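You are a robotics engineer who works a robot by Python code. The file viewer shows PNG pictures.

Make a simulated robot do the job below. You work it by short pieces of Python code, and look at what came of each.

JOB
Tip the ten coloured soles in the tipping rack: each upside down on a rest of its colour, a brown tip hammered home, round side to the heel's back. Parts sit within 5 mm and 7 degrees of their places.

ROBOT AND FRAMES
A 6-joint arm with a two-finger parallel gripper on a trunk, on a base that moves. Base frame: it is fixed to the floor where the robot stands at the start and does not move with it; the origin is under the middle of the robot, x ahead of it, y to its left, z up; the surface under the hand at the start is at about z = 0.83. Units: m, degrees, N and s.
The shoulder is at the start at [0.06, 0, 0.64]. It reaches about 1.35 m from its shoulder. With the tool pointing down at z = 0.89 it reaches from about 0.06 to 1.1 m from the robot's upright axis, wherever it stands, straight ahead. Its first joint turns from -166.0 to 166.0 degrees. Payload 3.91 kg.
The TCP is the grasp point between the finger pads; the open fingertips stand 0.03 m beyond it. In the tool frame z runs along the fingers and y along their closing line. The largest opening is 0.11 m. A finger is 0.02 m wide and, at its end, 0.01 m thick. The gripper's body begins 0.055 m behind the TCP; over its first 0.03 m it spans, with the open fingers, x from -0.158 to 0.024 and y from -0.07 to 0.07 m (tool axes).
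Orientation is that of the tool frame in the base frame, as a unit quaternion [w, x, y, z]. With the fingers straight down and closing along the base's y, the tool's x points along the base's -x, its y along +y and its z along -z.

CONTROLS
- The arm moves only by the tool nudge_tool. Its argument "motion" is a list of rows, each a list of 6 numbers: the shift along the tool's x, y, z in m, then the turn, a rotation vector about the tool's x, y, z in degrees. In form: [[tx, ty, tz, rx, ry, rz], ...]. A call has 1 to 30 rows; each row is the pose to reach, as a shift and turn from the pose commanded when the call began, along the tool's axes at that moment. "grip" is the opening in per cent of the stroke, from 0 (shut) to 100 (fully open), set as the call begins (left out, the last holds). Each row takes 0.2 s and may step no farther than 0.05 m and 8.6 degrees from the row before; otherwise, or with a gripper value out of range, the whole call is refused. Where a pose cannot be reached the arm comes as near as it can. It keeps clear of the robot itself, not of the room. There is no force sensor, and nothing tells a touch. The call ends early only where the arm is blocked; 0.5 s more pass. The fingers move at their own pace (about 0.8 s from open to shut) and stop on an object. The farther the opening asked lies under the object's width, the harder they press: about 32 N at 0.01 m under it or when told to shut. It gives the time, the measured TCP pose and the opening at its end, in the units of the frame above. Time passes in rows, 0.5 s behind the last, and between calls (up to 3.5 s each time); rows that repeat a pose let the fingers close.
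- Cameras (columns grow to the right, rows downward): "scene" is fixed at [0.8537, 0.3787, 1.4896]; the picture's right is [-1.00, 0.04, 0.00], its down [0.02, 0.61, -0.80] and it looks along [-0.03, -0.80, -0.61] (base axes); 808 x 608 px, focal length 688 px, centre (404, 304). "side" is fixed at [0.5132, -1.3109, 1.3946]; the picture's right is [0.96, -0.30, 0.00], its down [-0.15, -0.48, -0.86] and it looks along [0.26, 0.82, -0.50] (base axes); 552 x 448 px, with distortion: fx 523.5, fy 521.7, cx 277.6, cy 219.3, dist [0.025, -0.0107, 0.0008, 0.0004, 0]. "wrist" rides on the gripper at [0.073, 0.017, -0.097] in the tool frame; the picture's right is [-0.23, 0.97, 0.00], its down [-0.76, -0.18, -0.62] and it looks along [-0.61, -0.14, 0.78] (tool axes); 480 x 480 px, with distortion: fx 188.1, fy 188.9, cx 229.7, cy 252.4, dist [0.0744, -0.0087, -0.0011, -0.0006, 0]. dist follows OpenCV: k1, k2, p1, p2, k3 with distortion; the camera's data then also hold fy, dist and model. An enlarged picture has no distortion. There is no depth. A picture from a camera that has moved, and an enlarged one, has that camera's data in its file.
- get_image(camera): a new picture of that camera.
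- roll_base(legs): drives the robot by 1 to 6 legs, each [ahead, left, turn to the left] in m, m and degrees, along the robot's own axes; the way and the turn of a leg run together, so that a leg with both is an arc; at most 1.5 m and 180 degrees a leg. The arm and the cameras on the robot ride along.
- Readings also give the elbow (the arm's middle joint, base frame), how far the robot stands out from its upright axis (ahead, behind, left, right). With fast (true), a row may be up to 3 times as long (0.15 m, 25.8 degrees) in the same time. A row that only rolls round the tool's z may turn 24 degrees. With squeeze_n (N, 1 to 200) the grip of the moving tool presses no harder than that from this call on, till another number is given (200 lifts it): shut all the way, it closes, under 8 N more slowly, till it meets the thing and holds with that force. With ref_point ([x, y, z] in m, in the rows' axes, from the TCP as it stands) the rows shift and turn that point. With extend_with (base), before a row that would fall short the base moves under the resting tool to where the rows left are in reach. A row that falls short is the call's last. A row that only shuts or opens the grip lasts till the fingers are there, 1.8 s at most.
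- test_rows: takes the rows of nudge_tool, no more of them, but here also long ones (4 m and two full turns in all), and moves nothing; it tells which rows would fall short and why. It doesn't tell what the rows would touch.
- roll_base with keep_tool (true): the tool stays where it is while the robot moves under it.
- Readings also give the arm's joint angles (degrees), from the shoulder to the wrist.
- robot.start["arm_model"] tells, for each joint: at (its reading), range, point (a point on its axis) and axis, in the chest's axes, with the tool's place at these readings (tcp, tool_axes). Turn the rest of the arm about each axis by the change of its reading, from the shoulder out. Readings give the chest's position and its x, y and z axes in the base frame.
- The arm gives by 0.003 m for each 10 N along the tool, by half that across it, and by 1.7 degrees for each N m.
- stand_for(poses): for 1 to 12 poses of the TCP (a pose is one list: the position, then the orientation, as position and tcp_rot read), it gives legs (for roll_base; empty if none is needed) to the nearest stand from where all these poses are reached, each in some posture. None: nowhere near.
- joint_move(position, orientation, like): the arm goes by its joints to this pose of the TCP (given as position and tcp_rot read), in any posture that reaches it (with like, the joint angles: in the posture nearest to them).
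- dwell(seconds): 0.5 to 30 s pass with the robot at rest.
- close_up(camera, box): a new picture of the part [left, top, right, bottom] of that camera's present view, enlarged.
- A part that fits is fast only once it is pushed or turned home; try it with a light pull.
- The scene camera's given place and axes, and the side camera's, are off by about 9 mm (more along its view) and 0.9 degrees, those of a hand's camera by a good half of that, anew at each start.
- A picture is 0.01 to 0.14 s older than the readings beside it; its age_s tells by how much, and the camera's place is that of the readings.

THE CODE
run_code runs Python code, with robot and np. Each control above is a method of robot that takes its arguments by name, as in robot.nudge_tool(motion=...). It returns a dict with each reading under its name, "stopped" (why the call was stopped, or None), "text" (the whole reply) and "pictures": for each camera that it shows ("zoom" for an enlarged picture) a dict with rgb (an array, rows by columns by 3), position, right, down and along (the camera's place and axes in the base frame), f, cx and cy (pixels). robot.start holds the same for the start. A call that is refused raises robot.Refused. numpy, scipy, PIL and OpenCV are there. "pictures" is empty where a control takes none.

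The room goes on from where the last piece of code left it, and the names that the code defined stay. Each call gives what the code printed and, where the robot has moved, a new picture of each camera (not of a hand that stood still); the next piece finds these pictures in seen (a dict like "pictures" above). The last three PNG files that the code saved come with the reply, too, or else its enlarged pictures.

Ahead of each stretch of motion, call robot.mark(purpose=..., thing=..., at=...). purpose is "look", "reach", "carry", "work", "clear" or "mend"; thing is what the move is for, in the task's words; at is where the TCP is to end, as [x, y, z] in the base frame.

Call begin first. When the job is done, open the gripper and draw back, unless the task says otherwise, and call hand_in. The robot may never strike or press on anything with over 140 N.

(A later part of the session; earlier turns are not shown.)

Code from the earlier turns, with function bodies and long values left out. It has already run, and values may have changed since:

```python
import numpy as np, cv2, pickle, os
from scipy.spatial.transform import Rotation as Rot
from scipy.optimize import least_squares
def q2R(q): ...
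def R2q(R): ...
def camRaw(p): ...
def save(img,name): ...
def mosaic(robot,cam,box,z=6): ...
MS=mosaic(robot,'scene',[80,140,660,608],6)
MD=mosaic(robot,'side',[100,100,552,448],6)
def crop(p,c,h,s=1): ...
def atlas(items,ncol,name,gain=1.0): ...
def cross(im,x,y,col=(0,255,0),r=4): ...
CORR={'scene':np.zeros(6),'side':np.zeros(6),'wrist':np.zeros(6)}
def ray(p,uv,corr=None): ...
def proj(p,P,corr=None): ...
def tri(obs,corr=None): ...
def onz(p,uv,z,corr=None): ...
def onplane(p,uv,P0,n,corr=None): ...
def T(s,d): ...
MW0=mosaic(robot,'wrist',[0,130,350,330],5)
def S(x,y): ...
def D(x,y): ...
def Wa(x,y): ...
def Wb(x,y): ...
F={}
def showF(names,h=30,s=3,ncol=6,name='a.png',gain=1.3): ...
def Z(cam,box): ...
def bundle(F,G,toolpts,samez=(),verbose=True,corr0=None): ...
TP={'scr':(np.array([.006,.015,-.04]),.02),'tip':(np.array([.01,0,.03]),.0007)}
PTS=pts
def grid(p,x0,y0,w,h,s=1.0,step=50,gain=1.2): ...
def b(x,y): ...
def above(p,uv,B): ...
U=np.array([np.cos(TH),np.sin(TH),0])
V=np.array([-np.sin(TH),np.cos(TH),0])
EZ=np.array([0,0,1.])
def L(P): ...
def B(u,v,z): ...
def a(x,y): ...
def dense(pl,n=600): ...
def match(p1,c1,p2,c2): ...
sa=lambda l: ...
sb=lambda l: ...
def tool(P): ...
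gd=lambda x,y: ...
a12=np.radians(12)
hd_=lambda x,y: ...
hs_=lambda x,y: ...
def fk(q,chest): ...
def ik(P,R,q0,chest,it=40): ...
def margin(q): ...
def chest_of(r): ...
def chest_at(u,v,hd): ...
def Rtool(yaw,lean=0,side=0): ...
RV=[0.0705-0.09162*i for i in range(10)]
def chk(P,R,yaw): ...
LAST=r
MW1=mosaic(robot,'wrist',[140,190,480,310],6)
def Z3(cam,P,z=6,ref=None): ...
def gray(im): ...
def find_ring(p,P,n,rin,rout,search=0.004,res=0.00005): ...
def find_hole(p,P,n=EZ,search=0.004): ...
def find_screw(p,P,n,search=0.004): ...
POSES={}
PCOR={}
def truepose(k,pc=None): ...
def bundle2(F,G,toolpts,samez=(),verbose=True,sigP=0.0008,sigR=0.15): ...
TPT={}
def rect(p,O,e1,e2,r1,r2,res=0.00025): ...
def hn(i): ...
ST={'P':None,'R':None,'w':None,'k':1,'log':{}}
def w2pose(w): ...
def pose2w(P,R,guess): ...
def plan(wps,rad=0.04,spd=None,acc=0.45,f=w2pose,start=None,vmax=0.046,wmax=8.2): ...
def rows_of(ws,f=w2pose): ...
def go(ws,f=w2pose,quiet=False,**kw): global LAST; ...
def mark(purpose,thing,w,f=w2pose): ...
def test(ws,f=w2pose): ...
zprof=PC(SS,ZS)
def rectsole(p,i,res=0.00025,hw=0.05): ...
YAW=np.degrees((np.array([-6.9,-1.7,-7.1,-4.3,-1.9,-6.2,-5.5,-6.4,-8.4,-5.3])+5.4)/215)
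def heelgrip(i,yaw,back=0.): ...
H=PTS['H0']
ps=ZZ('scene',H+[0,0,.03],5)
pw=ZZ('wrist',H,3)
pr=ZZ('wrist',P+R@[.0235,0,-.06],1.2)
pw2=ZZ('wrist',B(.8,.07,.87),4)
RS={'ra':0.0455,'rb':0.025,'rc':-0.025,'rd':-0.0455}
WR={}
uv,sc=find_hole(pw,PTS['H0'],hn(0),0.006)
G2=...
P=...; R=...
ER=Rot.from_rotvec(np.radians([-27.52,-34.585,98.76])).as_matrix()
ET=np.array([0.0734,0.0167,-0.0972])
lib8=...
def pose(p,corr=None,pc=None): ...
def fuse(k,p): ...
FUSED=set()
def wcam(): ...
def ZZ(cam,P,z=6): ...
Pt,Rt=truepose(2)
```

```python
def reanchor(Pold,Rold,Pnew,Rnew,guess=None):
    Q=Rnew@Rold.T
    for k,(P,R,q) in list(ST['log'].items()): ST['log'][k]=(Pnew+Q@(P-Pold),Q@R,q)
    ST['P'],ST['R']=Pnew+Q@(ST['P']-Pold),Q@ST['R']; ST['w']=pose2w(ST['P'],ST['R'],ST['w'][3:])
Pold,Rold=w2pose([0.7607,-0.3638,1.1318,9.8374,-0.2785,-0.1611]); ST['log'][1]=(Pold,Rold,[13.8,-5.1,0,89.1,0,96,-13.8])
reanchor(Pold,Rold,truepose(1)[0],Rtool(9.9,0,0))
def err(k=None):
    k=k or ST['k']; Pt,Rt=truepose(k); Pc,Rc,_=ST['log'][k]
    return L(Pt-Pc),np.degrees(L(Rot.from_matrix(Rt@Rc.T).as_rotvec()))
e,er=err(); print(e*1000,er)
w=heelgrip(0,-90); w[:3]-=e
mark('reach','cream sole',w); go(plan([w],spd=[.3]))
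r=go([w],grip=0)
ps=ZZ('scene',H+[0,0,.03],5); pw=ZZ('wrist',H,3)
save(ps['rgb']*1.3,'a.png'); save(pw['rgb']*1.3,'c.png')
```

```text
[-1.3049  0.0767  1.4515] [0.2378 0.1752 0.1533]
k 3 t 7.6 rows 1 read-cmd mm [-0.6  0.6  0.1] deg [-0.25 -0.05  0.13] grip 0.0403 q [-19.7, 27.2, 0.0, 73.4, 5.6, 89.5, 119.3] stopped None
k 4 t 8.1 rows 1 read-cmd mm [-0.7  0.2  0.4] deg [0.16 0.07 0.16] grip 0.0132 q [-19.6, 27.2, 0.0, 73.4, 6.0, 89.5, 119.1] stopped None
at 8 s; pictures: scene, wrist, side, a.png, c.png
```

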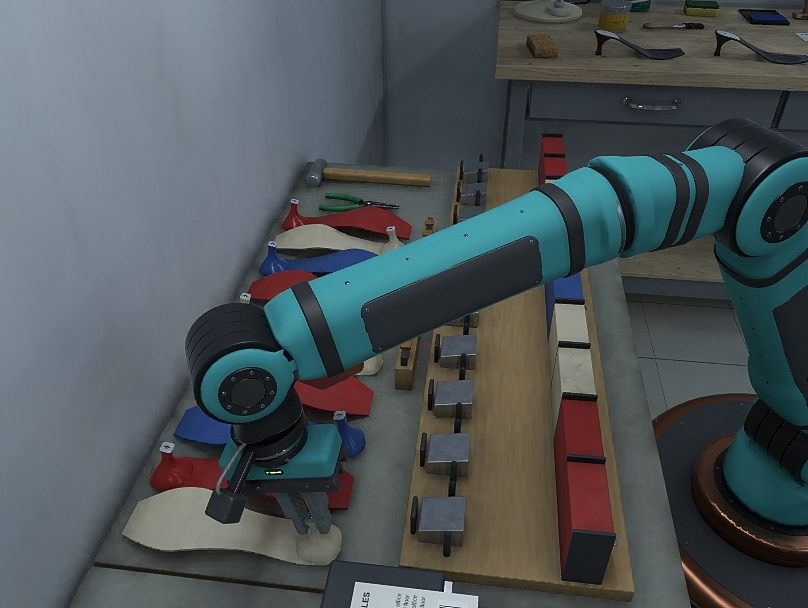

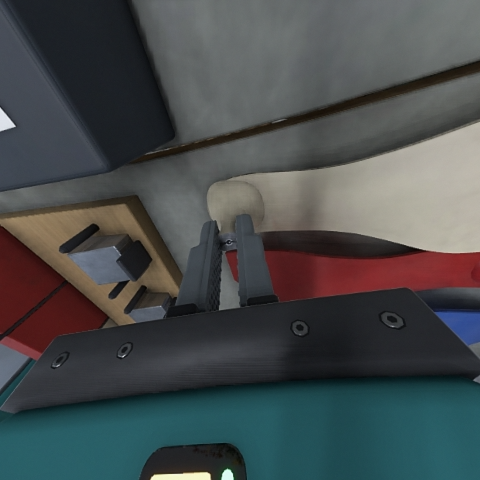

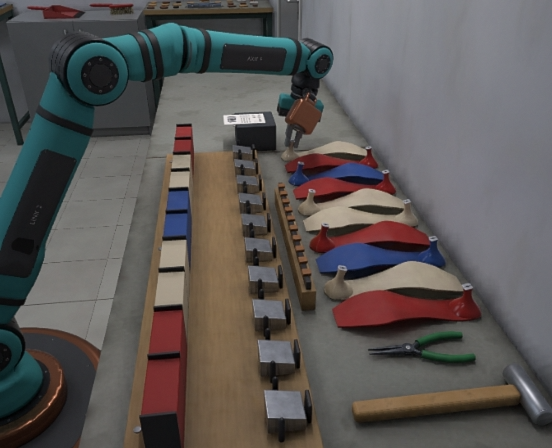

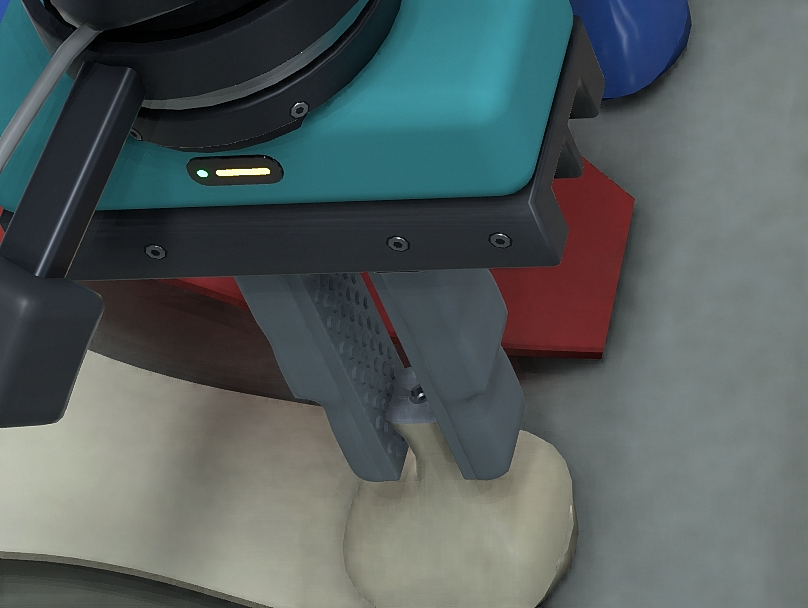

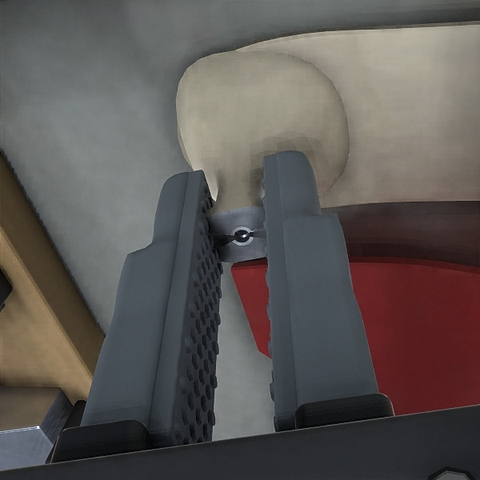

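```python
w0_=ST['w'].copy()
w1=w0_+[0,0,.03,0,3,0]; w2=np.r_[0.915,0.09,0.985,w0_[3],0,0]
ws=plan([w1,w2],spd=[.5,.8]); mark('carry','cream sole',[0.803,RV[2],0.93,90,0,0]); go(ws)
# model of the sole in the rack frame, origin at the hole, heel axis upright, x toward the toe
def solept(s,t,dz=0):
    z=float(zprof(s))-0.8730+dz
    return np.array([s*np.cos(a12)-z*np.sin(a12),t,s*np.sin(a12)+z*np.cos(a12)])
TOE=[solept(.2155,.0158),solept(.2155,-.0267)]; print(TOE)
Pt,Rt=truepose(ST['k']); Hh=Pt+Rt@[0,0,.014]
Q=[Hh+B(*t) for t in TOE]; Qm=(Q[0]+Q[1])/2
ps=ZZ('scene',Qm,6); pd=ZZ('side',Qm,6)
it=[]
for p in(ps,pd):
    im=(p['rgb']*1.3).clip(0,255).astype(np.uint8)
    for q in Q: cross(im,*proj(p,q))
    it.append(im)
atlas(it,2,'a.png')
```

```text
k 5 t 9.6 rows 5 read-cmd mm [-0.4  0.7  0.7] deg [0.06 0.25 0.16] grip 0.0131 q [-21.4, 20.5, 0.0, 72.6, 0.1, 86.7, 121.5] stopped None
[array([ 0.2208,  0.0158, -0.0022]), array([ 0.2208, -0.0267, -0.0022])]
at 10 s; pictures: scene, wrist, side, a.png
```

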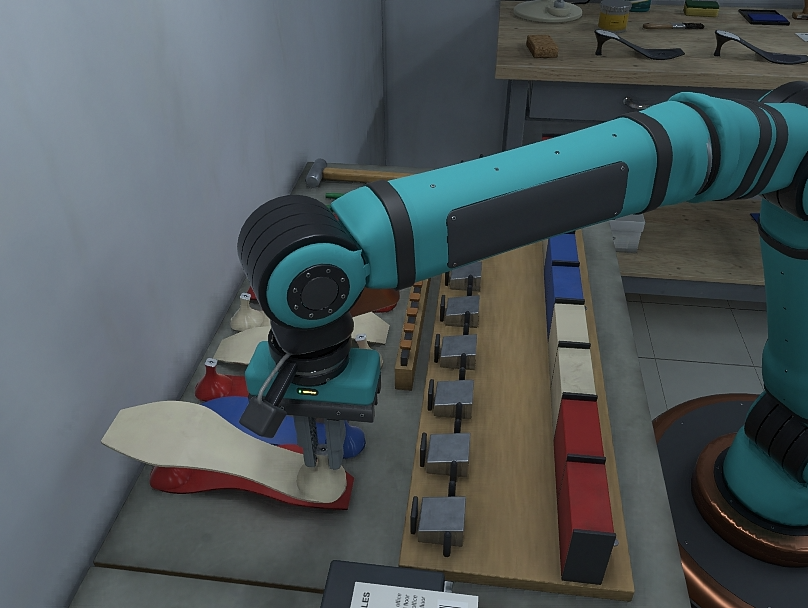

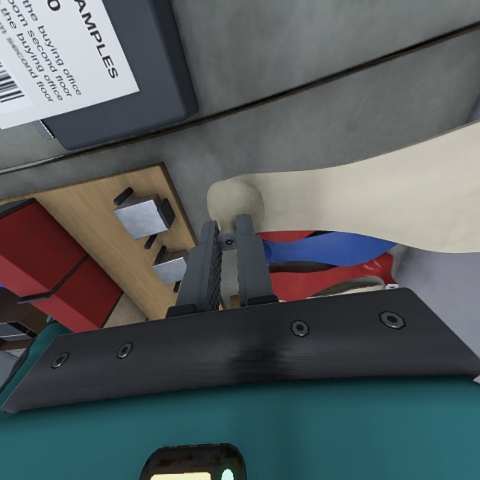

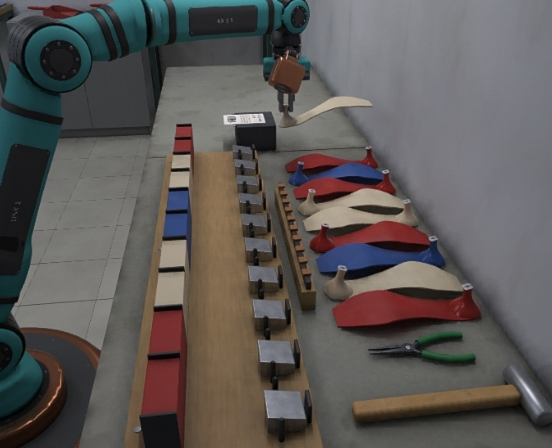

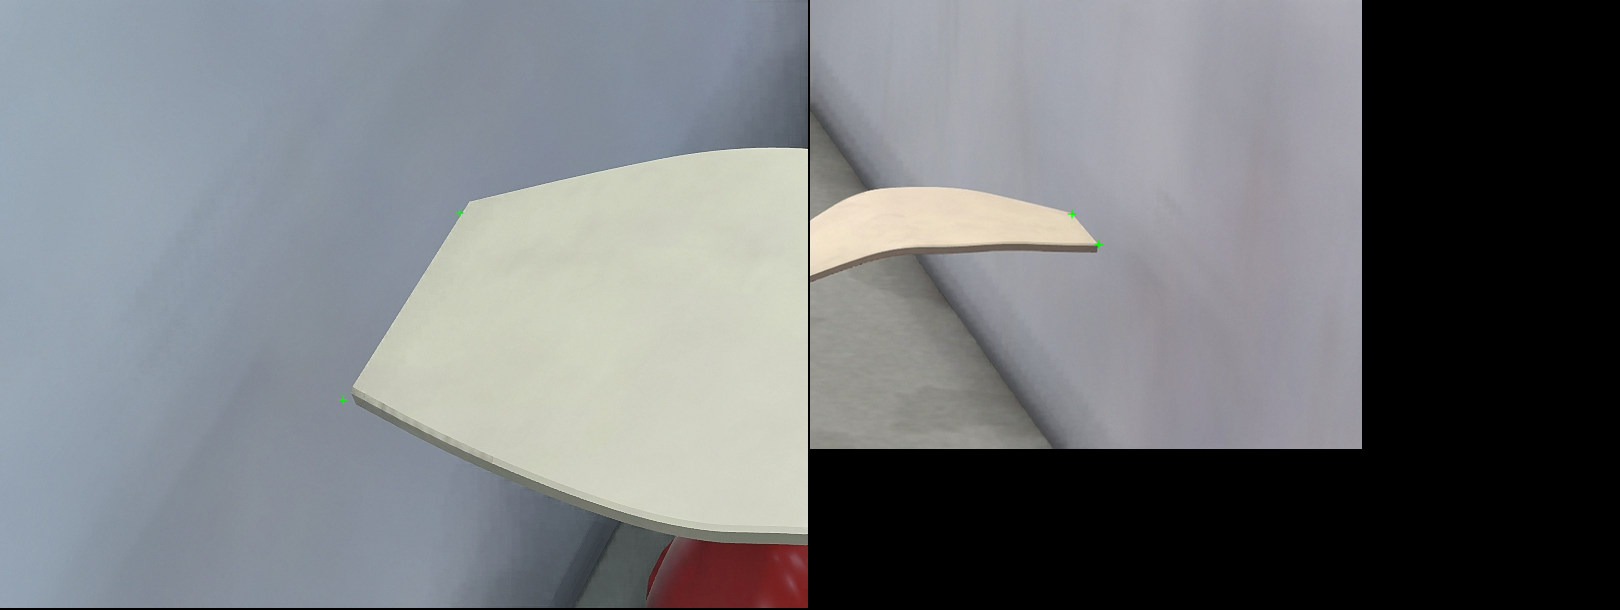

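```python
def rackgeo():
    zb=(PTS['rackF'][2]+PTS['rackB'][2])/2
    a=lambda x,y: np.array([1950+x/2,2080+y/2]); b=lambda x,y: np.array([930+x/2,1680+y/2])
    A0f=onz(MS,a(690,722),zb); A9f=onz(MD,b(156,639),zb)
    print('zb',zb,'tops',L(onplane(MS,a(705,530),A0f,V)),L(onplane(MS,a(158,531),A0f,V)),L(onplane(MD,b(151,453),A9f,V)),L(onplane(MD,b(612,462),A9f,V)))
    p0=L(onz(MS,a(501,812),zb)); p9=L(onz(MD,b(318,718),zb)); s0=L(onz(MS,a(125,574),zb)); s9=L(onz(MD,b(626,518),zb))
    print('posts',p0,p9,'stops',s0,s9,'a0',L(PTS['a0f+']),L(PTS['a0f-']))
    d0=L(onz(MS,[2888,2643],zb)); d1=L(onz(MS,[2863,2188],zb)); print('div',d0,d1)
    return p0,p9,s0,s9,zb
p0,p9,s0,s9,zb=rackgeo()
c0=(L(PTS['a0f+'])[1]+L(PTS['a0f-'])[1])/2; hw=p0[1]-c0; c9=p9[1]+hw
RV=np.linspace(c0,c9,10); RU=np.linspace(s0[0],s9[0],10)-0.002-0.019; RZ=zb+0.0198+0.0563; print(hw,RV,RU,RZ)
print([L(PTS['H%d'%i]) for i in range(10)])
```

```text
zb 0.8392502575619885 tops [0.7721 0.0915 0.8679] [0.8197 0.0915 0.8591] [ 0.7723 -0.7779  0.868 ] [ 0.8198 -0.7779  0.8593]
posts [0.788  0.1025 0.8393] [ 0.7879 -0.7893  0.8393] stops [0.8235 0.0828 0.8393] [ 0.8234 -0.7692  0.8393] a0 [0.7722 0.0921 0.8694] [0.7723 0.0488 0.8693]
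div [0.6699 0.1176 0.8393] [0.6696 0.0248 0.8393]
0.032014229551210194 [ 0.0705 -0.0215 -0.1135 -0.2055 -0.2974 -0.3894 -0.4814 -0.5733 -0.6653 -0.7573] [0.8025 0.8024 0.8024 0.8024 0.8024 0.8024 0.8024 0.8024 0.8024 0.8024] 0.9153502575619885
[array([0.9325, 0.0972, 0.8717]), array([1.1212, 0.0248, 0.8716]), array([ 0.9325, -0.0497,  0.8717]), array([ 1.1212, -0.1228,  0.8716]), array([ 0.9325, -0.1984,  0.8717]), array([ 1.1212, -0.2711,  0.8716]), array([ 0.9324, -0.344 ,  0.8717]), array([ 1.1212, -0.4181,  0.8716]), array([ 0.9326, -0.4898,  0.8717]), array([ 1.1211, -0.5646,  0.8716])]
at 10 s; pictures: none, as the robot has not moved
```

```python
def restw(j,yaw,up=0.): return np.r_[RU[j],RV[j],RZ+0.014+up,yaw,0,0]
ws=plan([restw(2,90,0.058),restw(2,90,0.022)],rad=0.025,spd=[1,.5]); print(len(ws))
mark('carry','cream sole',restw(2,90)); go(ws)
def toeview(name='a.png',sg=-1):
    Pt,Rt=truepose(ST['k']); Hh=Pt+Rt@[0,0,.014]
    Q=[Hh+B(sg*t[0],sg*t[1],t[2]) for t in TOE]; Qm=(Q[0]+Q[1])/2
    ps=ZZ('scene',Qm+U*.03,6); pd=ZZ('side',Qm+U*.03,6); it=[]
    for p in(ps,pd):
        im=(p['rgb']*1.3).clip(0,255).astype(np.uint8)
        for q in Q: cross(im,*proj(p,q))
        it.append(im)
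    atlas(it,2,name); return ps,pd,Q
pw=ZZ('wrist',truepose(ST['k'])[0]+[0,0,-.05],2.2); save(pw['rgb']*1.4,'b.png')
ps,pd,Q=toeview()
```

```text
25
k 6 t 15.0 rows 25 read-cmd mm [-0.8 -0.1  1.1] deg [-0.12  0.4  -0.17] grip 0.0131 q [-10.6, 2.0, 0.0, 100.2, 0.0, 78.0, -69.4] stopped None
at 15 s; pictures: scene, wrist, side, b.png, a.png
```

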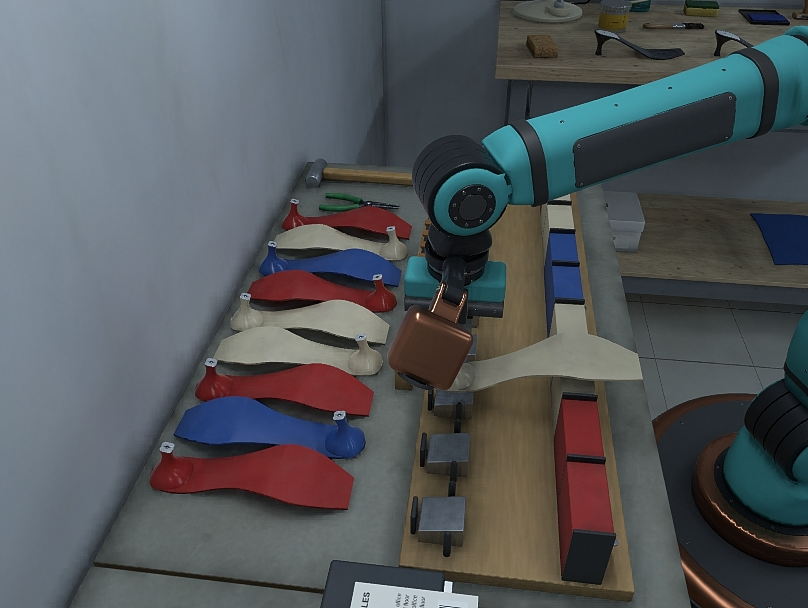

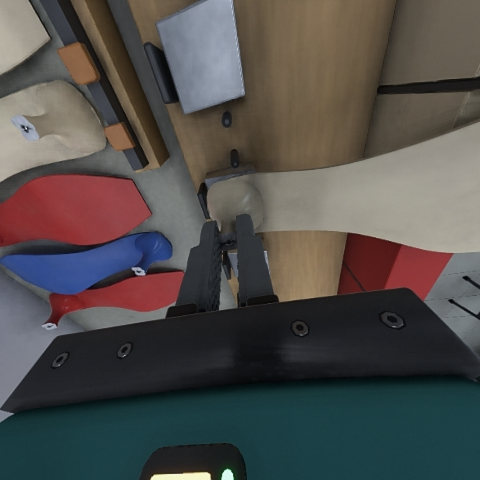

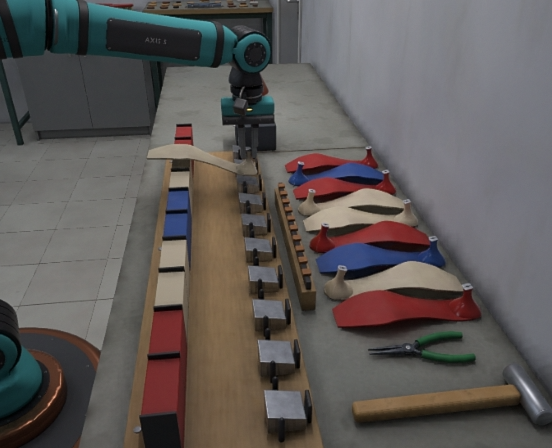

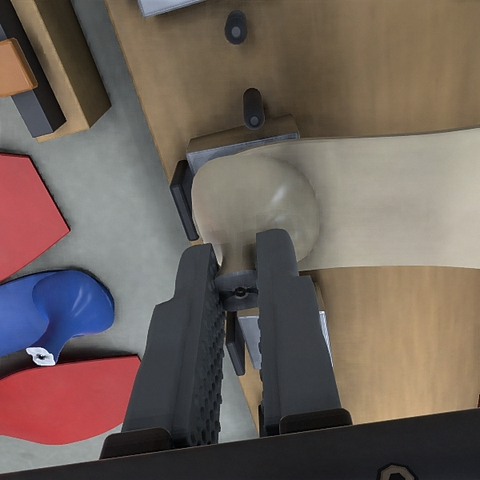

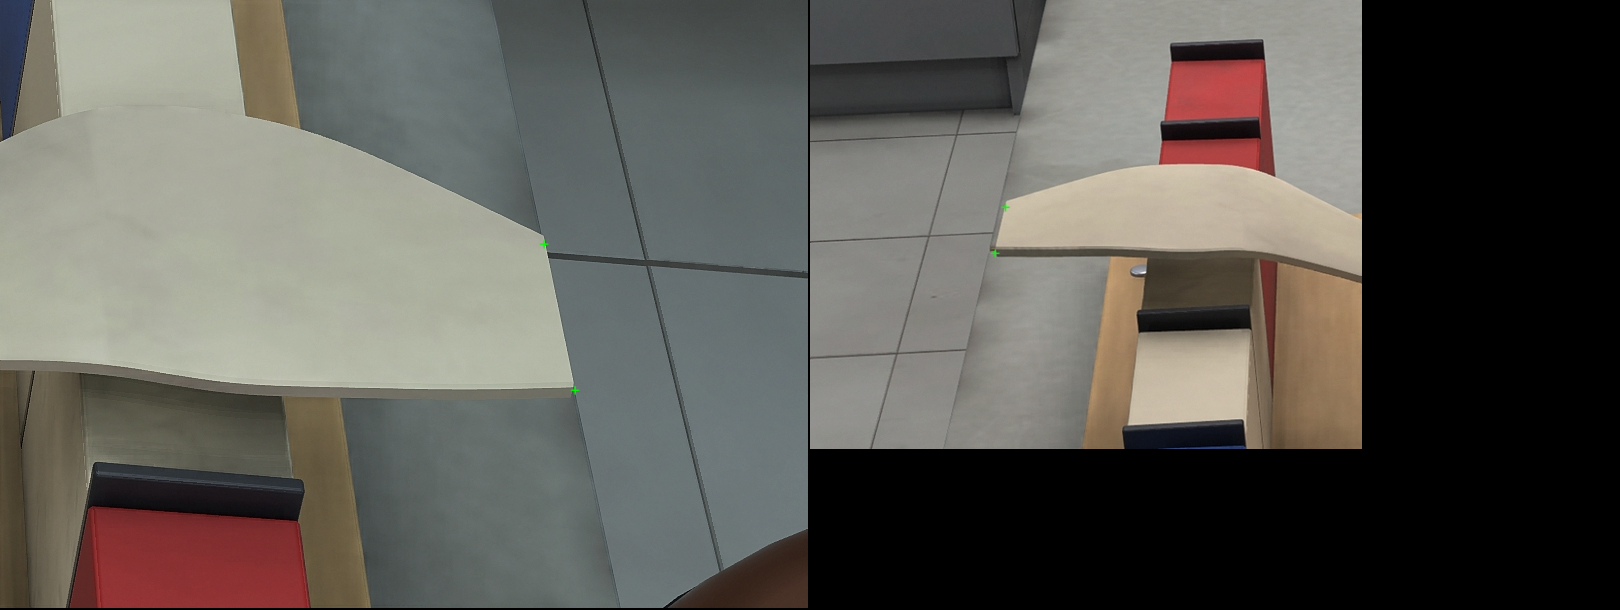

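```python
lib9=r'''
def screws(cams=('scene','side'),thr=0.68,search=0.003,verbose=True):
    """find gripper screws in the fixed cameras at the present pose; adds to G2"""
    k=ST['k']; P,R=truepose(k); w=POSES[k][2]; out=[]
    for cam in cams:
        t=pose(dict(robot.start['pictures'][cam],cam=cam))[1]; d=(t-P)@R; d/=np.linalg.norm(d); c=[]
        if abs(d[0])>0.35:
            sx=int(np.sign(d[0])); c+=[(n,sx,0,np.array([sx*TPT[n][0],TPT[n][1],TPT[n][2]]),R[:,0]) for n in(RS if sx>0 else('ra','rd'))]
        if abs(d[1])>0.35:
            sy=int(np.sign(d[1])); q=TPT['scr']; c+=[('scr',sx,sy,np.array([sx*q[0],sy*(w/2+q[1]),q[2]]),R[:,1]) for sx in(-1,1)]
        if not c: continue
        p=ZZ(cam,P+R@np.mean([x[3] for x in c],0),6)
        for n,sx,sy,q,nn in c:
            Q=P+R@q; uv0=proj(p,Q)
            if not(20<uv0[0]<p['rgb'].shape[1]-20 and 20<uv0[1]<p['rgb'].shape[0]-20): continue
            uv,sc=find_screw(p,Q,nn,search)
            if verbose: print(cam,n,sx,(uv-uv0).round(1),round(sc,2),end=' | ')
            if sc>thr: out.append((dict(p,rgb=None),uv,k,n,sx,sy,.00015))
    if verbose: print()
    return out
def localize(gs,marks=(),sigP=0.0008,sigR=0.1):
    k=ST['k']; w=POSES[k][2]
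    def res(c):
        pc={k:c}; P,R=truepose(k,pc); r=list(c[:3]/np.radians(sigR))+list(c[3:]/sigP)
        for p,uv,_,n,sx,sy,sig in gs:
            q=TPT[n]; Q=P+R@np.array([sx*q[0],sy*(w/2+q[1]) if sy else q[1],q[2]]); Rc,t=pose(p); x=(Q-t)@Rc
            r+=[(x[0]-(uv[0]-p['cx'])/p['f']*x[2])/sig,(x[1]-(uv[1]-p['cy'])/p['f']*x[2])/sig]
        for p,uv,Q in marks:
            Rc,t=pose(p,None,pc); x=(Q-t)@Rc
            r+=[(x[0]-(uv[0]-p['cx'])/p['f']*x[2])/.0003,(x[1]-(uv[1]-p['cy'])/p['f']*x[2])/.0003]
        return np.array(r)
    s=least_squares(res,np.zeros(6),loss='soft_l1',f_scale=2.,x_scale=1e-3); PCOR[k]=s.x
    e,er=err(k); print('k',k,'n',len(gs),len(marks),'corr',(s.x[3:]*1000).round(1),'maxres',np.abs(s.fun[6:]).max().round(1) if len(s.fun)>6 else None,'true-cmd',(e*1000).round(1),er.round(2))
    return e,er
'''
open('lib9.py','w').write(lib9); exec(lib9)
gs=screws(); G2+=gs; e,er=localize(gs)
Pt,Rt=truepose(ST['k'])
h=onplane(pw,(241,293),Pt+Rt@[0,0,.014],Rt[:,2]); print('hole',L(h),(h-Pt)@Rt)
for s_,d_ in(((544,237),(186,247)),((573,386),(197,201))): print(L(tri([(ps,s_),(pd,d_)])[0]))
print('want toe v',RV[2]-.0158,RV[2]+.0267,'z',RZ+.022-.0022)
print('posts',L(onz(pw,(254,121),zb+.0388)),L(onz(pw,(236,31),zb+.0388)),RV[2]-hw,RV[3]+hw)
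```

```text
scene ra -1 [-2.8 -0.3] 0.81 | scene rd -1 [ 6.2 -7.5] 0.35 | side ra 1 [0.8 2.5] 0.75 | side rb 1 [1.9 2.5] 0.75 | side rc 1 [2.5 2. ] 0.77 | side rd 1 [2.6 2.1] 0.71 | 
k 6 n 5 0 corr [ 0.5 -0.9 -0.6] maxres 2.7 true-cmd [-1.5 -0.9  1.2] [-0.2   0.39 -0.11]
hole [ 0.8008 -0.1133  0.9386] [-0.0011  0.0001  0.014 ]
[ 0.58  -0.129  0.939]
[ 0.5803 -0.0859  0.9388]
want toe v -0.1292856130110847 -0.0867856130110847 z 0.9351502575619886
posts [ 0.7881 -0.1455  0.8781] [ 0.7879 -0.1738  0.8781] -0.1454998425622949 -0.17344219164867813
at 15 s; pictures: 143_zoom.png, 144_zoom.png
```

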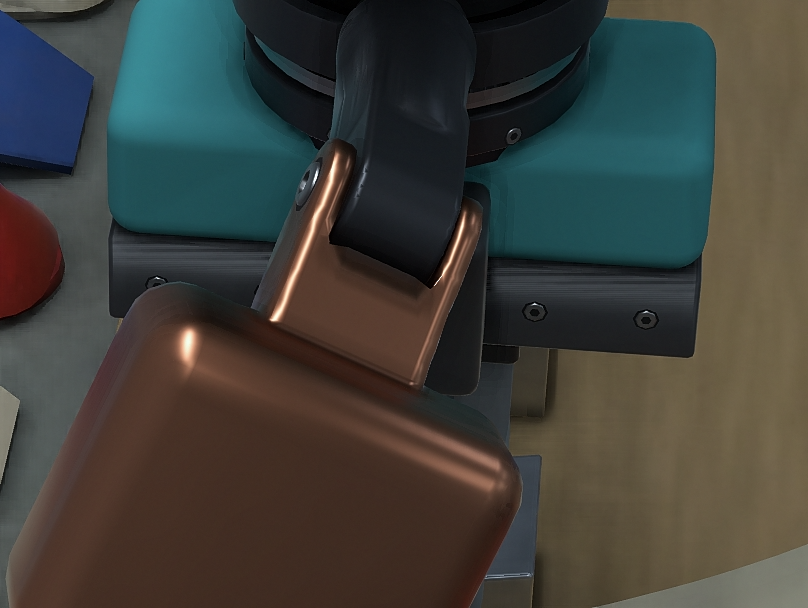

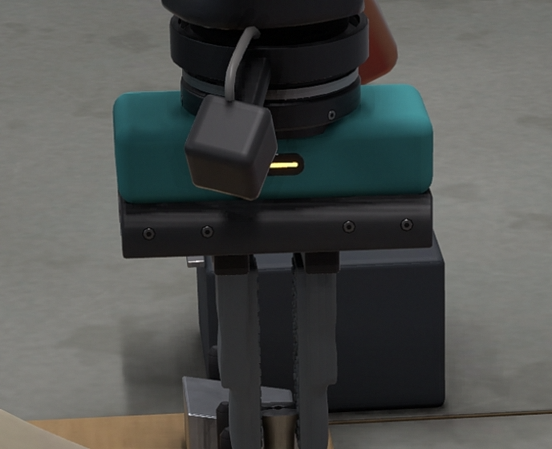

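```python
w=restw(2,90); w[:3]+=[0.0016,0,-0.0010]; w[4]+=0.45; w[3]+=0.1
wm=(w+[0,0,.012,0,0,0])
mark('carry','cream sole',w); go(plan([wm,w],spd=[.3,.2],rad=.005))
mark('clear','cream sole',w); go([w],grip=36)
def restview(j,name='a.png',cams=('wrist','scene','side')):
    Hn=B(RU[j],RV[j],RZ); out={}; it=[]
    for c in cams:
        p=ZZ(c,Hn+[0,0,-.02] if c=='wrist' else Hn+B(-.095,0,-.02),3 if c!='side' else 3.2); out[c]=p
        im=(p['rgb']*1.3).clip(0,255).astype(np.uint8)
        for q in [Hn]+[Hn+B(-t[0],-t[1],t[2]) for t in TOE]: cross(im,*proj(p,q))
        it.append(im)
    for im,n in zip(it,'abc'): save(im,n+'.png')
    return out
o=restview(2)
```

```text
k 7 t 16.5 rows 3 read-cmd mm [-0.4 -0.9  1.8] deg [-0.16  0.44 -0.43] grip 0.0131 q [-10.5, 2.3, 0.0, 102.2, -0.1, 75.2, -69.4] stopped None
k 8 t 17.2 rows 1 read-cmd mm [-2.2  0.5  0. ] deg [-0.21  0.03  0.14] grip 0.039 q [-10.6, 2.3, 0.0, 102.4, -0.2, 74.9, -69.7] stopped None
at 17 s; pictures: scene, wrist, side, a.png, b.png, c.png
```

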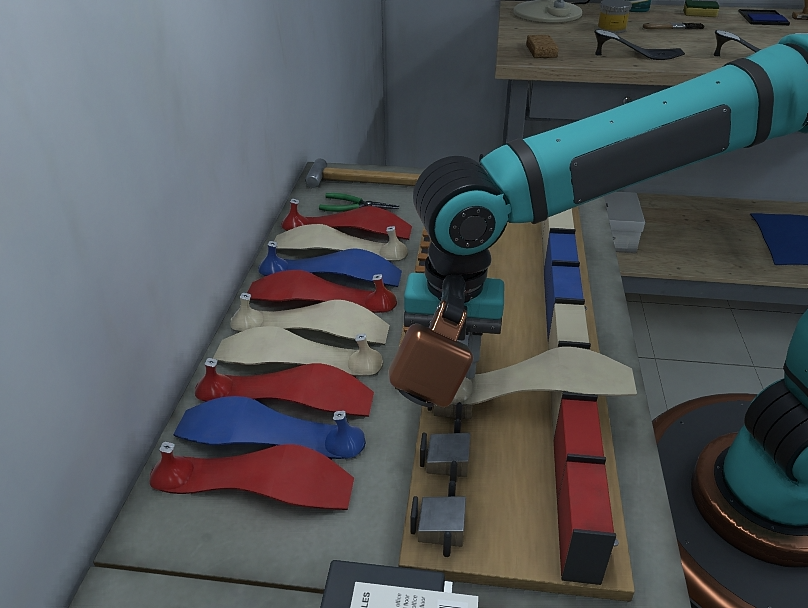

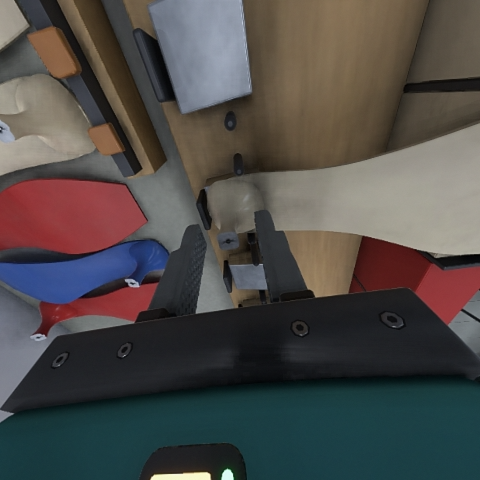

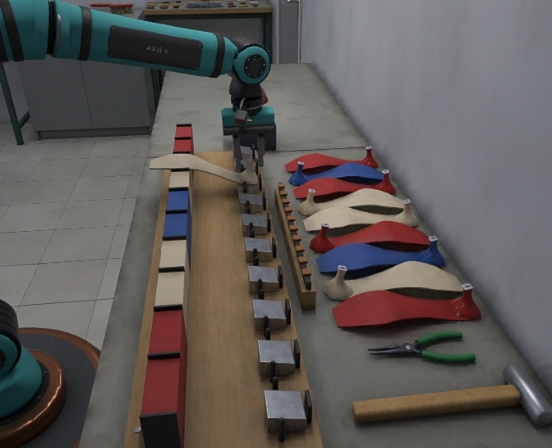

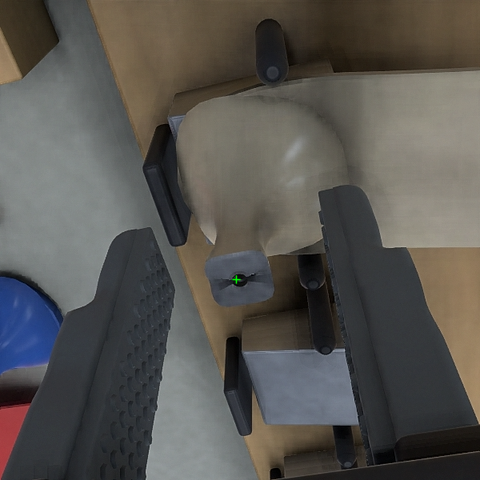

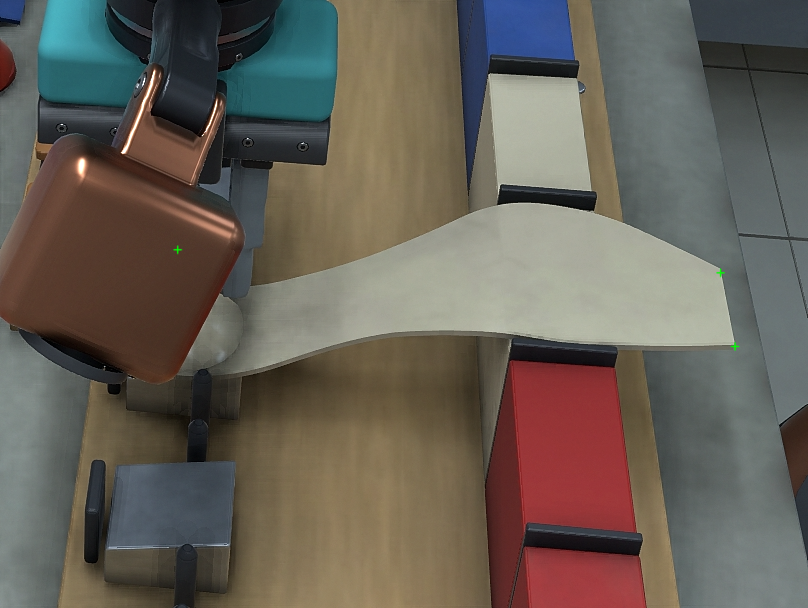

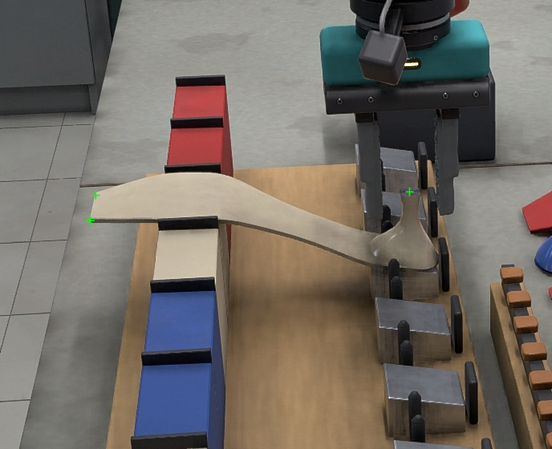

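```python
Hn=B(RU[2],RV[2],RZ)
ps=ZZ('scene',Hn+B(-.175,0,0),6); pd=ZZ('side',Hn+B(-.17,0,0),6); pd2=ZZ('side',Hn+B(-.02,0,-.04),6)
save(ps['rgb']*1.3,'a.png'); atlas([pd['rgb'],pd2['rgb']],2,'b.png',1.4)
```

```text
at 17 s; pictures: a.png, b.png
```

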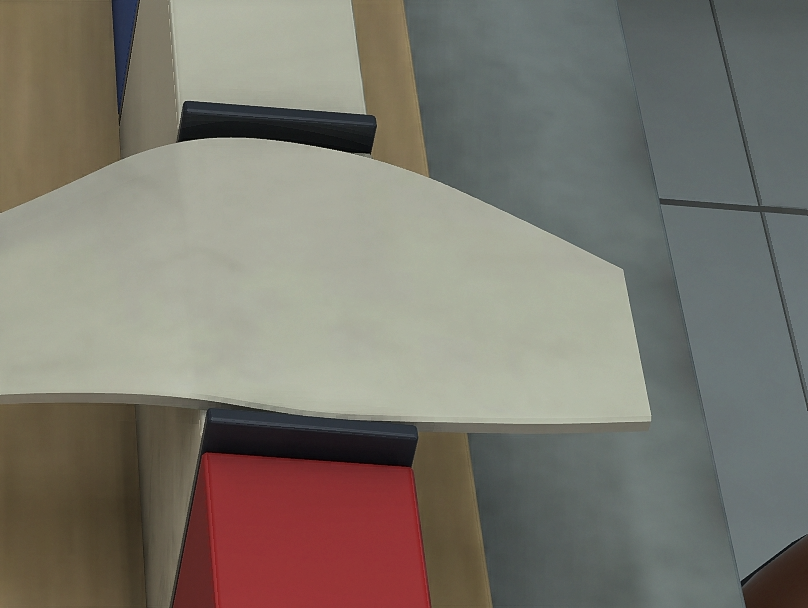

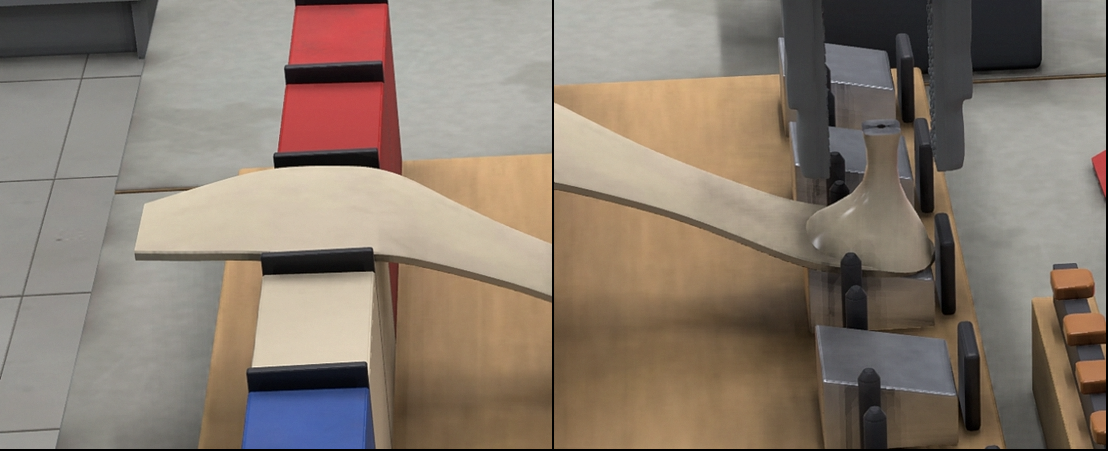

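```python
gs=screws(); G2+=gs; localize(gs)
for s_,d_ in(((624,269),(137,252)),((651,416),(144,204))): print(L(tri([(ps,s_),(pd,d_)])[0]))
P,e=tri([(pd2,(328,126)),(o['wrist'],(241,281))]); print(L(P),e, L(Hn))
print('divider tops',L(tri([(ps,(376,116)),(pd,(263,254))])[0]),L(tri([(ps,(185,101)),(pd,(373,250))])[0]))
save(np.zeros((8,8,3)),'a.png')
```

```text
scene ra -1 [-4.5 -6.7] 0.78 | scene rd -1 [-7.3 -5.7] 0.84 | side ra 1 [2.  0.1] 0.84 | side rb 1 [3.1 0.1] 0.79 | side rc 1 [ 3.9 -0.2] 0.75 | side rd 1 [ 4.  -0.3] 0.71 | 
k 8 n 6 0 corr [ 0.9 -1.3  0.4] maxres 3.1 true-cmd [-1.6 -0.3  1.2] [-0.17  0.09  0.17]
[ 0.5823 -0.1296  0.9147]
[ 0.582  -0.0871  0.9149]
[ 0.803  -0.1135  0.9154] [np.float64(0.00037287283870778487), np.float64(0.0003728728387079174)] [ 0.8024 -0.1135  0.9154]
divider tops [ 0.6307 -0.1599  0.9249] [ 0.6699 -0.1606  0.9244]
at 17 s; pictures: a.png
```

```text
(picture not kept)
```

```python
print('wall',[L(onz(MW1,uv,.820))[0].round(4) for uv in[(300,612),(600,598),(950,585),(1800,556)]],[L(onz(MD,np.array(uv)*2.5,.820))[0].round(4) for uv in[(900,455),(1060,672)]])
reanchor(ST['P'],ST['R'],ST['P']+B(-.0015,-.0003,.0012),ST['R'])
def heelgrip(i,yaw,back=0.):
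    ln=-12. if i%2==0 else 15.5; R=Rtool(yaw+YAW[i],ln,0)
    P=PTS['H%d'%i]-0.008*hn(i)-R[:,2]*(0.022+back); return np.r_[L(P),yaw+YAW[i],ln,0]
def reach_sole(i,yaw,name):
    up=ST['w']+[0,0,.05,0,0,0]
    ws=plan([up,heelgrip(i,yaw,0.065),heelgrip(i,yaw)],rad=[0.025,0.035],spd=[.7,1,0.4])
    mark('reach',name,ws[-1]); go(ws,grip=36)
def check_grip(i,name='a.png'):
    H=PTS['H%d'%i]; pw=ZZ('wrist',H,4); gs=screws(verbose=False); G2.extend(gs); localize(gs)
    Pt,Rt=truepose(ST['k']); print('hole in tool mm',((H-Pt)@Rt*1000).round(1))
    im=(pw['rgb']*1.3).clip(0,255).astype(np.uint8); cross(im,*proj(pw,H)); save(im,name); return pw
reach_sole(1,90,'red sole'); pw=check_grip(1)
```

```text
wall [np.float64(1.1685), np.float64(1.1659), np.float64(1.1655), np.float64(1.1669)] [np.float64(1.1702), np.float64(1.1722)]
k 9 t 20.4 rows 13 read-cmd mm [ 0.1  2.7 -2.2] deg [-0.02  0.16  0.08] grip 0.039 q [-13.1, 32.2, 0.0, 65.8, -6.4, 67.8, -66.3] stopped None
k 9 n 6 0 corr [-0.2 -0.7  0.5] maxres 3.4 true-cmd [-0.5  2.  -0.6] [-0.11  0.14  0.12]
hole in tool mm [ 2.  -1.2 13.6]
at 20 s; pictures: scene, wrist, side, a.png
```

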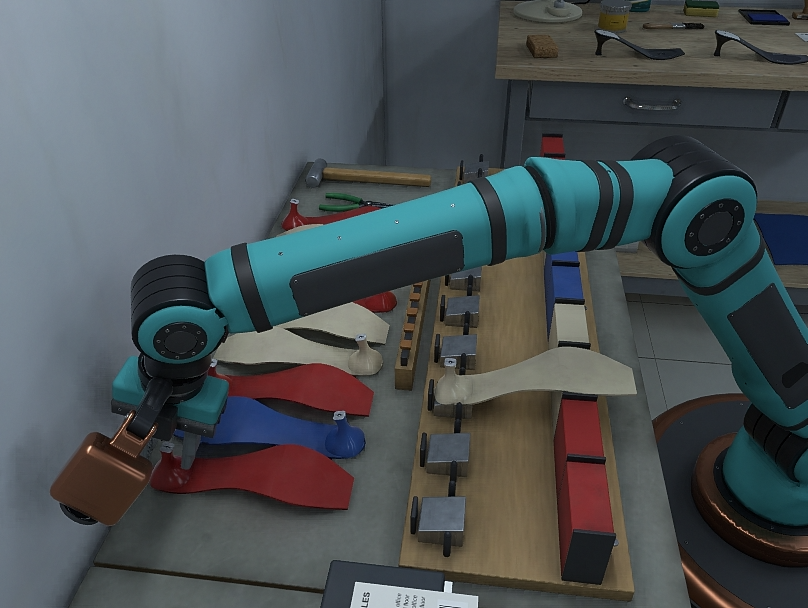

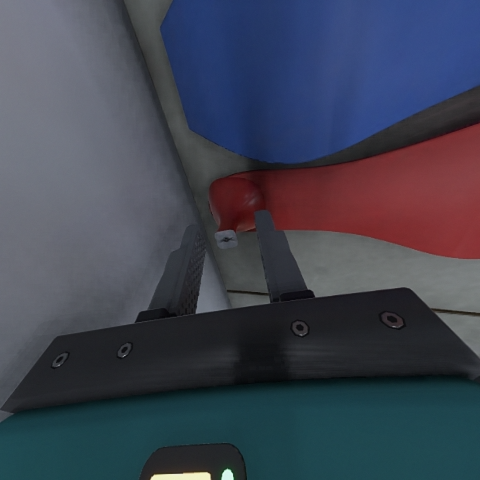

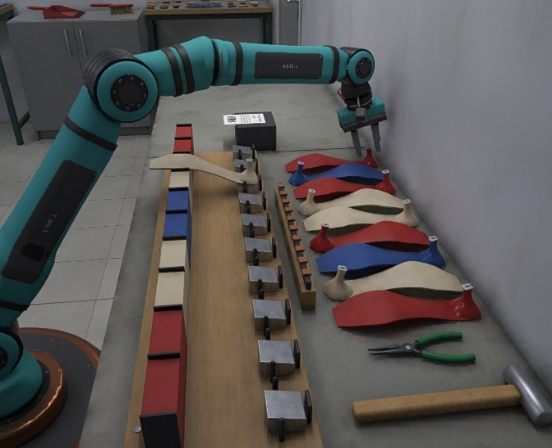

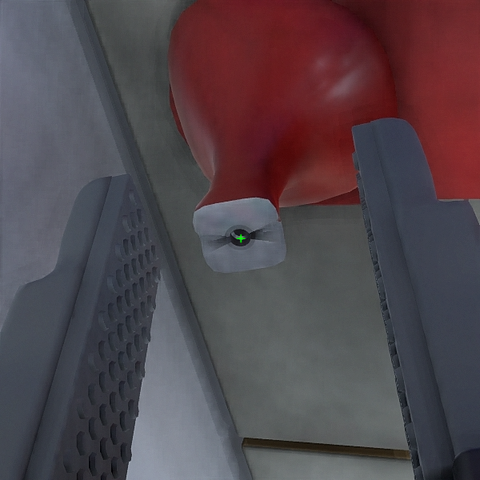

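```python
lib10=r'''
ONTABLE=set(range(1,10)); INRACK={2}
def boxes(skip=None):
    bx={'wall':(1.166,1.5,-2,2,0,3),'table':(.538,1.166,-.83,1,.7,.820),'board':(.598,.838,-.81,.122,.82,.8393),'printer':(.76,.90,.158,.28,.82,.902),
        'toerests':(.630,.670,-.806,.118,.82,.925),'anvils':(.772,.830,-.80,.11,.82,.879),'strip':(.855,.880,-.525,-.16,.82,.882)}
    for i in ONTABLE:
        if i==skip: continue
        h=L(PTS['H%d'%i]); bx['heel%d'%i]=(h[0]-.012,h[0]+.012,h[1]-.01,h[1]+.01,.82,.874); bx['sole%d'%i]=(.903,1.15,h[1]-.024,h[1]+.024,.82,.848)
    for j in INRACK:
        bx['rheel%d'%j]=(.793,.813,RV[j]-.01,RV[j]+.01,.86,.9165+TIPH.get(j,0)); bx['rbell%d'%j]=(.775,.823,RV[j]-.025,RV[j]+.025,.86,.892)
        bx['rsoleA%d'%j]=(.58,.70,RV[j]-.041,RV[j]+.041,.90,.921); bx['rsoleB%d'%j]=(.70,.73,RV[j]-.03,RV[j]+.03,.88,.907); bx['rsoleC%d'%j]=(.73,.775,RV[j]-.026,RV[j]+.026,.87,.892)
    return bx
TIPH={}
def grid3(xs,ys,zs): return np.array([[x,y,z] for x in xs for y in ys for z in zs])
def handpts(w):
    h=w/2
    return {'finger':grid3([-.01,.01],[-h-.01,-h,h,h+.01],[.03,.015,0]),'mount':grid3([-.013,.013],[-h-.016,h+.016],[0,-.043]),
      'rail':grid3([-.024,0,.024],np.linspace(-.055,.055,9),[-.054,-.075,-.095]),'block':grid3([-.045],[-.02,0,.02],[-.058,-.095]),
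      'copper':np.vstack([grid3([-.128,-.115,-.145],np.linspace(-.035,.02,5),[-.052,-.07]),grid3([-.10,-.135,-.168],np.linspace(-.052,.026,6),[-.075,-.10,-.125])]),
      'cam':grid3([.07,.085,.10],[.002,.017,.034],[-.095,-.113,-.13]),
      'wrist':np.array([[.047*np.cos(a),.047*np.sin(a),z] for a in np.linspace(0,2*np.pi,13) for z in(-.135,-.16,-.18,-.205,-.25)])}
def clearance(ws,pts,skip=None,f=w2pose,ignore=(),lim=0.012,sub=3):
    bx=boxes(skip); out={}
    seq=np.vstack([ST['w'],ws]); seq=np.array([seq[i]+(seq[i+1]-seq[i])*t for i in range(len(seq)-1) for t in np.arange(1,sub+1)/sub])
    for n,w in enumerate(seq):
        P,R=f(w)
        for pn,q in pts.items():
            X=L(P+q@R.T)
            for bn,b in bx.items():
                if (pn,bn) in ignore or bn in ignore: continue
                lo=np.array(b[0::2]); hi=np.array(b[1::2]); dd=np.maximum(lo-X,X-hi)
                d=np.where((dd<0).all(1),dd.max(1),np.linalg.norm(np.maximum(dd,0),axis=1)).min()
                if d<lim and d<out.get((pn,bn),(9,))[0]: out[(pn,bn)]=(round(float(d),4),round((n+1)/sub,1))
    return out
def solepts_table(i):
    sg=1 if i%2==0 else -1; H=PTS['H%d'%i]; out=[]
    for s,hw_ in zip([-.03,-.015,0,.03,.06,.09,.11,.125,.14,.16,.18,.2,.2155],[.005,.024,.026,.025,.024,.027,.033,.038,.041,.04,.035,.029,.026]):
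        for t in np.linspace(-hw_,hw_,5): out.append(np.r_[(H+sg*s*U+sg*t*V)[:2],float(zprof(s))-.0044])
    return np.array(out)
'''
open('lib10.py','w').write(lib10); exec(lib10)
def carry_plan(i,j):
    Pt,Rt=truepose(ST['k']); hin=(PTS['H%d'%i]-Pt)@Rt; hin[1]=0 if i%2==0 else hin[1]*0+(-0.0005 if ST['w'][3]>0 else 0.0005)
    g=ST['w'].copy(); yaw=round(g[3]/90)*90
    if i%2==0: y2=-yaw; ln=0.
    else: y2=yaw; ln=3.5
    R=Rtool(y2,ln-0.2,0); wp=np.r_[L(B(RU[j]+.0003,RV[j],RZ)-R@hin),y2,ln-0.2,0]
    up=lambda d: wp+[0,0,d,0,0,0]
    if i%2==0: wps=[g+[0,0,.03,0,3,0],np.r_[.915,g[1]+.08*(wp[1]-g[1]),.988,g[3]+(y2-g[3])*.03,0,0],up(.058),up(.022)]; rad=[.02,.04,.025]; spd=[.6,.9,1,.5]
    else: wps=[g+[-.008,0,.04,0,-2.5,0],np.r_[1.085,g[1]+.05*(wp[1]-g[1]),.99,y2,ln+1,0],up(.058),up(.022)]; rad=[.02,.04,.025]; spd=[.6,.9,1,.5]
    ws=plan(wps,rad=rad,spd=spd)
    pts=handpts(.014); pts['sole']=(solepts_table(i)-Pt)@Rt
    print(len(ws),clearance(ws,pts,skip=i,ignore=[('sole','table')]))
    return ws,wp,hin
ws,wp,hin=carry_plan(1,0)
```

```text
12 {('rail', 'wall'): (0.0106, 0.3), ('sole', 'sole2'): (0.0079, 0.3), ('sole', 'anvils'): (0.0016, 12.0)}
at 20 s; pictures: none, as the robot has not moved
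```

```python
NAMES=['cream','red','blue','red','cream','cream','red','blue','cream','red']
def corner_meas(ps,pd,Q):
    """offset of the toe from the predicted corners, by edge fitting in both fixed cameras"""
    from scipy.ndimage import map_coordinates,gaussian_filter
    ims=[gaussian_filter(p['rgb'].astype(np.float32),(1.0,1.0,0)) for p in(ps,pd)]
    gr=[np.sqrt(sum(cv2.Sobel(im[...,c],cv2.CV_32F,1,0)**2+cv2.Sobel(im[...,c],cv2.CV_32F,0,1)**2 for c in range(3))) for im in ims]
    A,Bq=Q; t=np.linspace(0.05,0.95,20)[:,None]; toe=A+t*(Bq-A)
    def edge(c,t0,t1):
        s=np.linspace(0.2155,0.198,15); pts=np.array([solept(x,t0+(t1-t0)*(0.2155-x)/0.0175)-solept(.2155,t0) for x in s])
        return c+(-pts[:,:1])*U+(-pts[:,1:2])*V+pts[:,2:]*EZ
    eA=edge(A,.0158,.0245); eB=edge(Bq,-.0267,-.0323)
    sets=[np.vstack([toe,eA]),np.vstack([toe,eB])]   # far edges are clean silhouettes
    best=(-1,None)
    def score(d): 
        sc=0
        for p,g,S_ in zip((ps,pd),gr,sets):
            uv=proj(p,S_+d); v=np.sqrt(map_coordinates(g,[uv[:,1],uv[:,0]],order=1)); sc+=v[:20].mean()+v[20:].mean()
        return sc
    c=np.zeros(3)
    for st,n in((.0006,8),(.00015,4)):
        g=np.arange(-n,n+1)*st; cand=[c+B(a,b,z) for a in g[n//2:-n//2] for b in g for z in g]
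        c=cand[int(np.argmax([score(d) for d in cand]))]
    return c
def hover_meas(j,hin,name='a.png'):
    pw=ZZ('wrist',truepose(ST['k'])[0]+truepose(ST['k'])[1]@hin,5)
    gs=screws(verbose=False); G2.extend(gs); localize(gs); Pt,Rt=truepose(ST['k'])
    uv,sc=find_ring(pw,Pt+Rt@hin,Rt[:,2],0.0016,0.0027,0.002)
    h=onplane(pw,uv,Pt+Rt@hin,Rt[:,2])
    Hh=Pt+Rt@hin
    Q=[Hh+B(-t[0],-t[1],t[2]+.001) for t in TOE]; Qm=(Q[0]+Q[1])/2
    ps=ZZ('scene',Qm,6); pd=ZZ('side',Qm,6); d=corner_meas(ps,pd,Q); it=[]
    for p in(ps,pd):
        im=(p['rgb']*1.3).clip(0,255).astype(np.uint8)
        for q in Q: cross(im,*proj(p,q+d))
        c=proj(p,Qm); it.append(crop({'rgb':im},c,130,1)[0])
    im=(pw['rgb']*1.8).clip(0,255).astype(np.uint8); cross(im,*uv); cross(im,*proj(pw,Hh),col=(255,0,0)); it.append(crop({'rgb':im},uv,130,1)[0])
    atlas(it,3,name)
    toe=L(Qm+d); hl=L(Hh)
    dyaw=np.degrees((toe[1]-hl[1]-.00545)/.2208); dln=np.degrees((toe[2]-hl[2]+.0012)/.2208)
    print('hole model-rest mm',((hl-[RU[j],RV[j],RZ])*1000).round(1),'seen-model',(L(h-Hh)*1000).round(1),round(sc,2),'toe du',round((toe[0]-hl[0]+.2208)*1000,1),'dyaw',round(dyaw,2),'dlean',round(dln,2))
    return hl,dyaw,dln
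def grip_carry(i,j):
    global wp,hin
    ws,wp,hin=carry_plan(i,j)
    r=go([ST['w']],grip=0)
    assert 0.011<r['grip_width']<0.016
    mark('carry',NAMES[i]+' sole',wp); go(ws); ONTABLE.discard(i)
    return hover_meas(j,hin)
m=grip_carry(1,0)
```

```text
12 {('rail', 'wall'): (0.0106, 0.3), ('sole', 'sole2'): (0.0079, 0.3), ('sole', 'anvils'): (0.0016, 12.0)}
k 10 t 20.9 rows 1 read-cmd mm [ 0.2  2.6 -1.9] deg [-0.05  0.48  0.07] grip 0.0132 q [-13.1, 32.2, 0.0, 65.6, -6.4, 68.1, -66.4] stopped None
k 11 t 23.9 rows 12 read-cmd mm [ 2.1  2.5 -0.9] deg [-0.13  0.12 -0.01] grip 0.0129 q [-25.6, 9.4, 0.0, 91.5, -2.1, 76.2, -54.0] stopped None
k 11 n 5 0 corr [-0.6 -0.6  0.5] maxres 3.4 true-cmd [ 0.2  1.  -0.2] [-0.12  0.06  0.01]
hole model-rest mm [ 0.5  1.  21.8] seen-model [-0.4 -0.2 -0. ] 0.51 toe du -0.4 dyaw -0.0 dlean -1.06
at 24 s; pictures: scene, wrist, side, a.png
```

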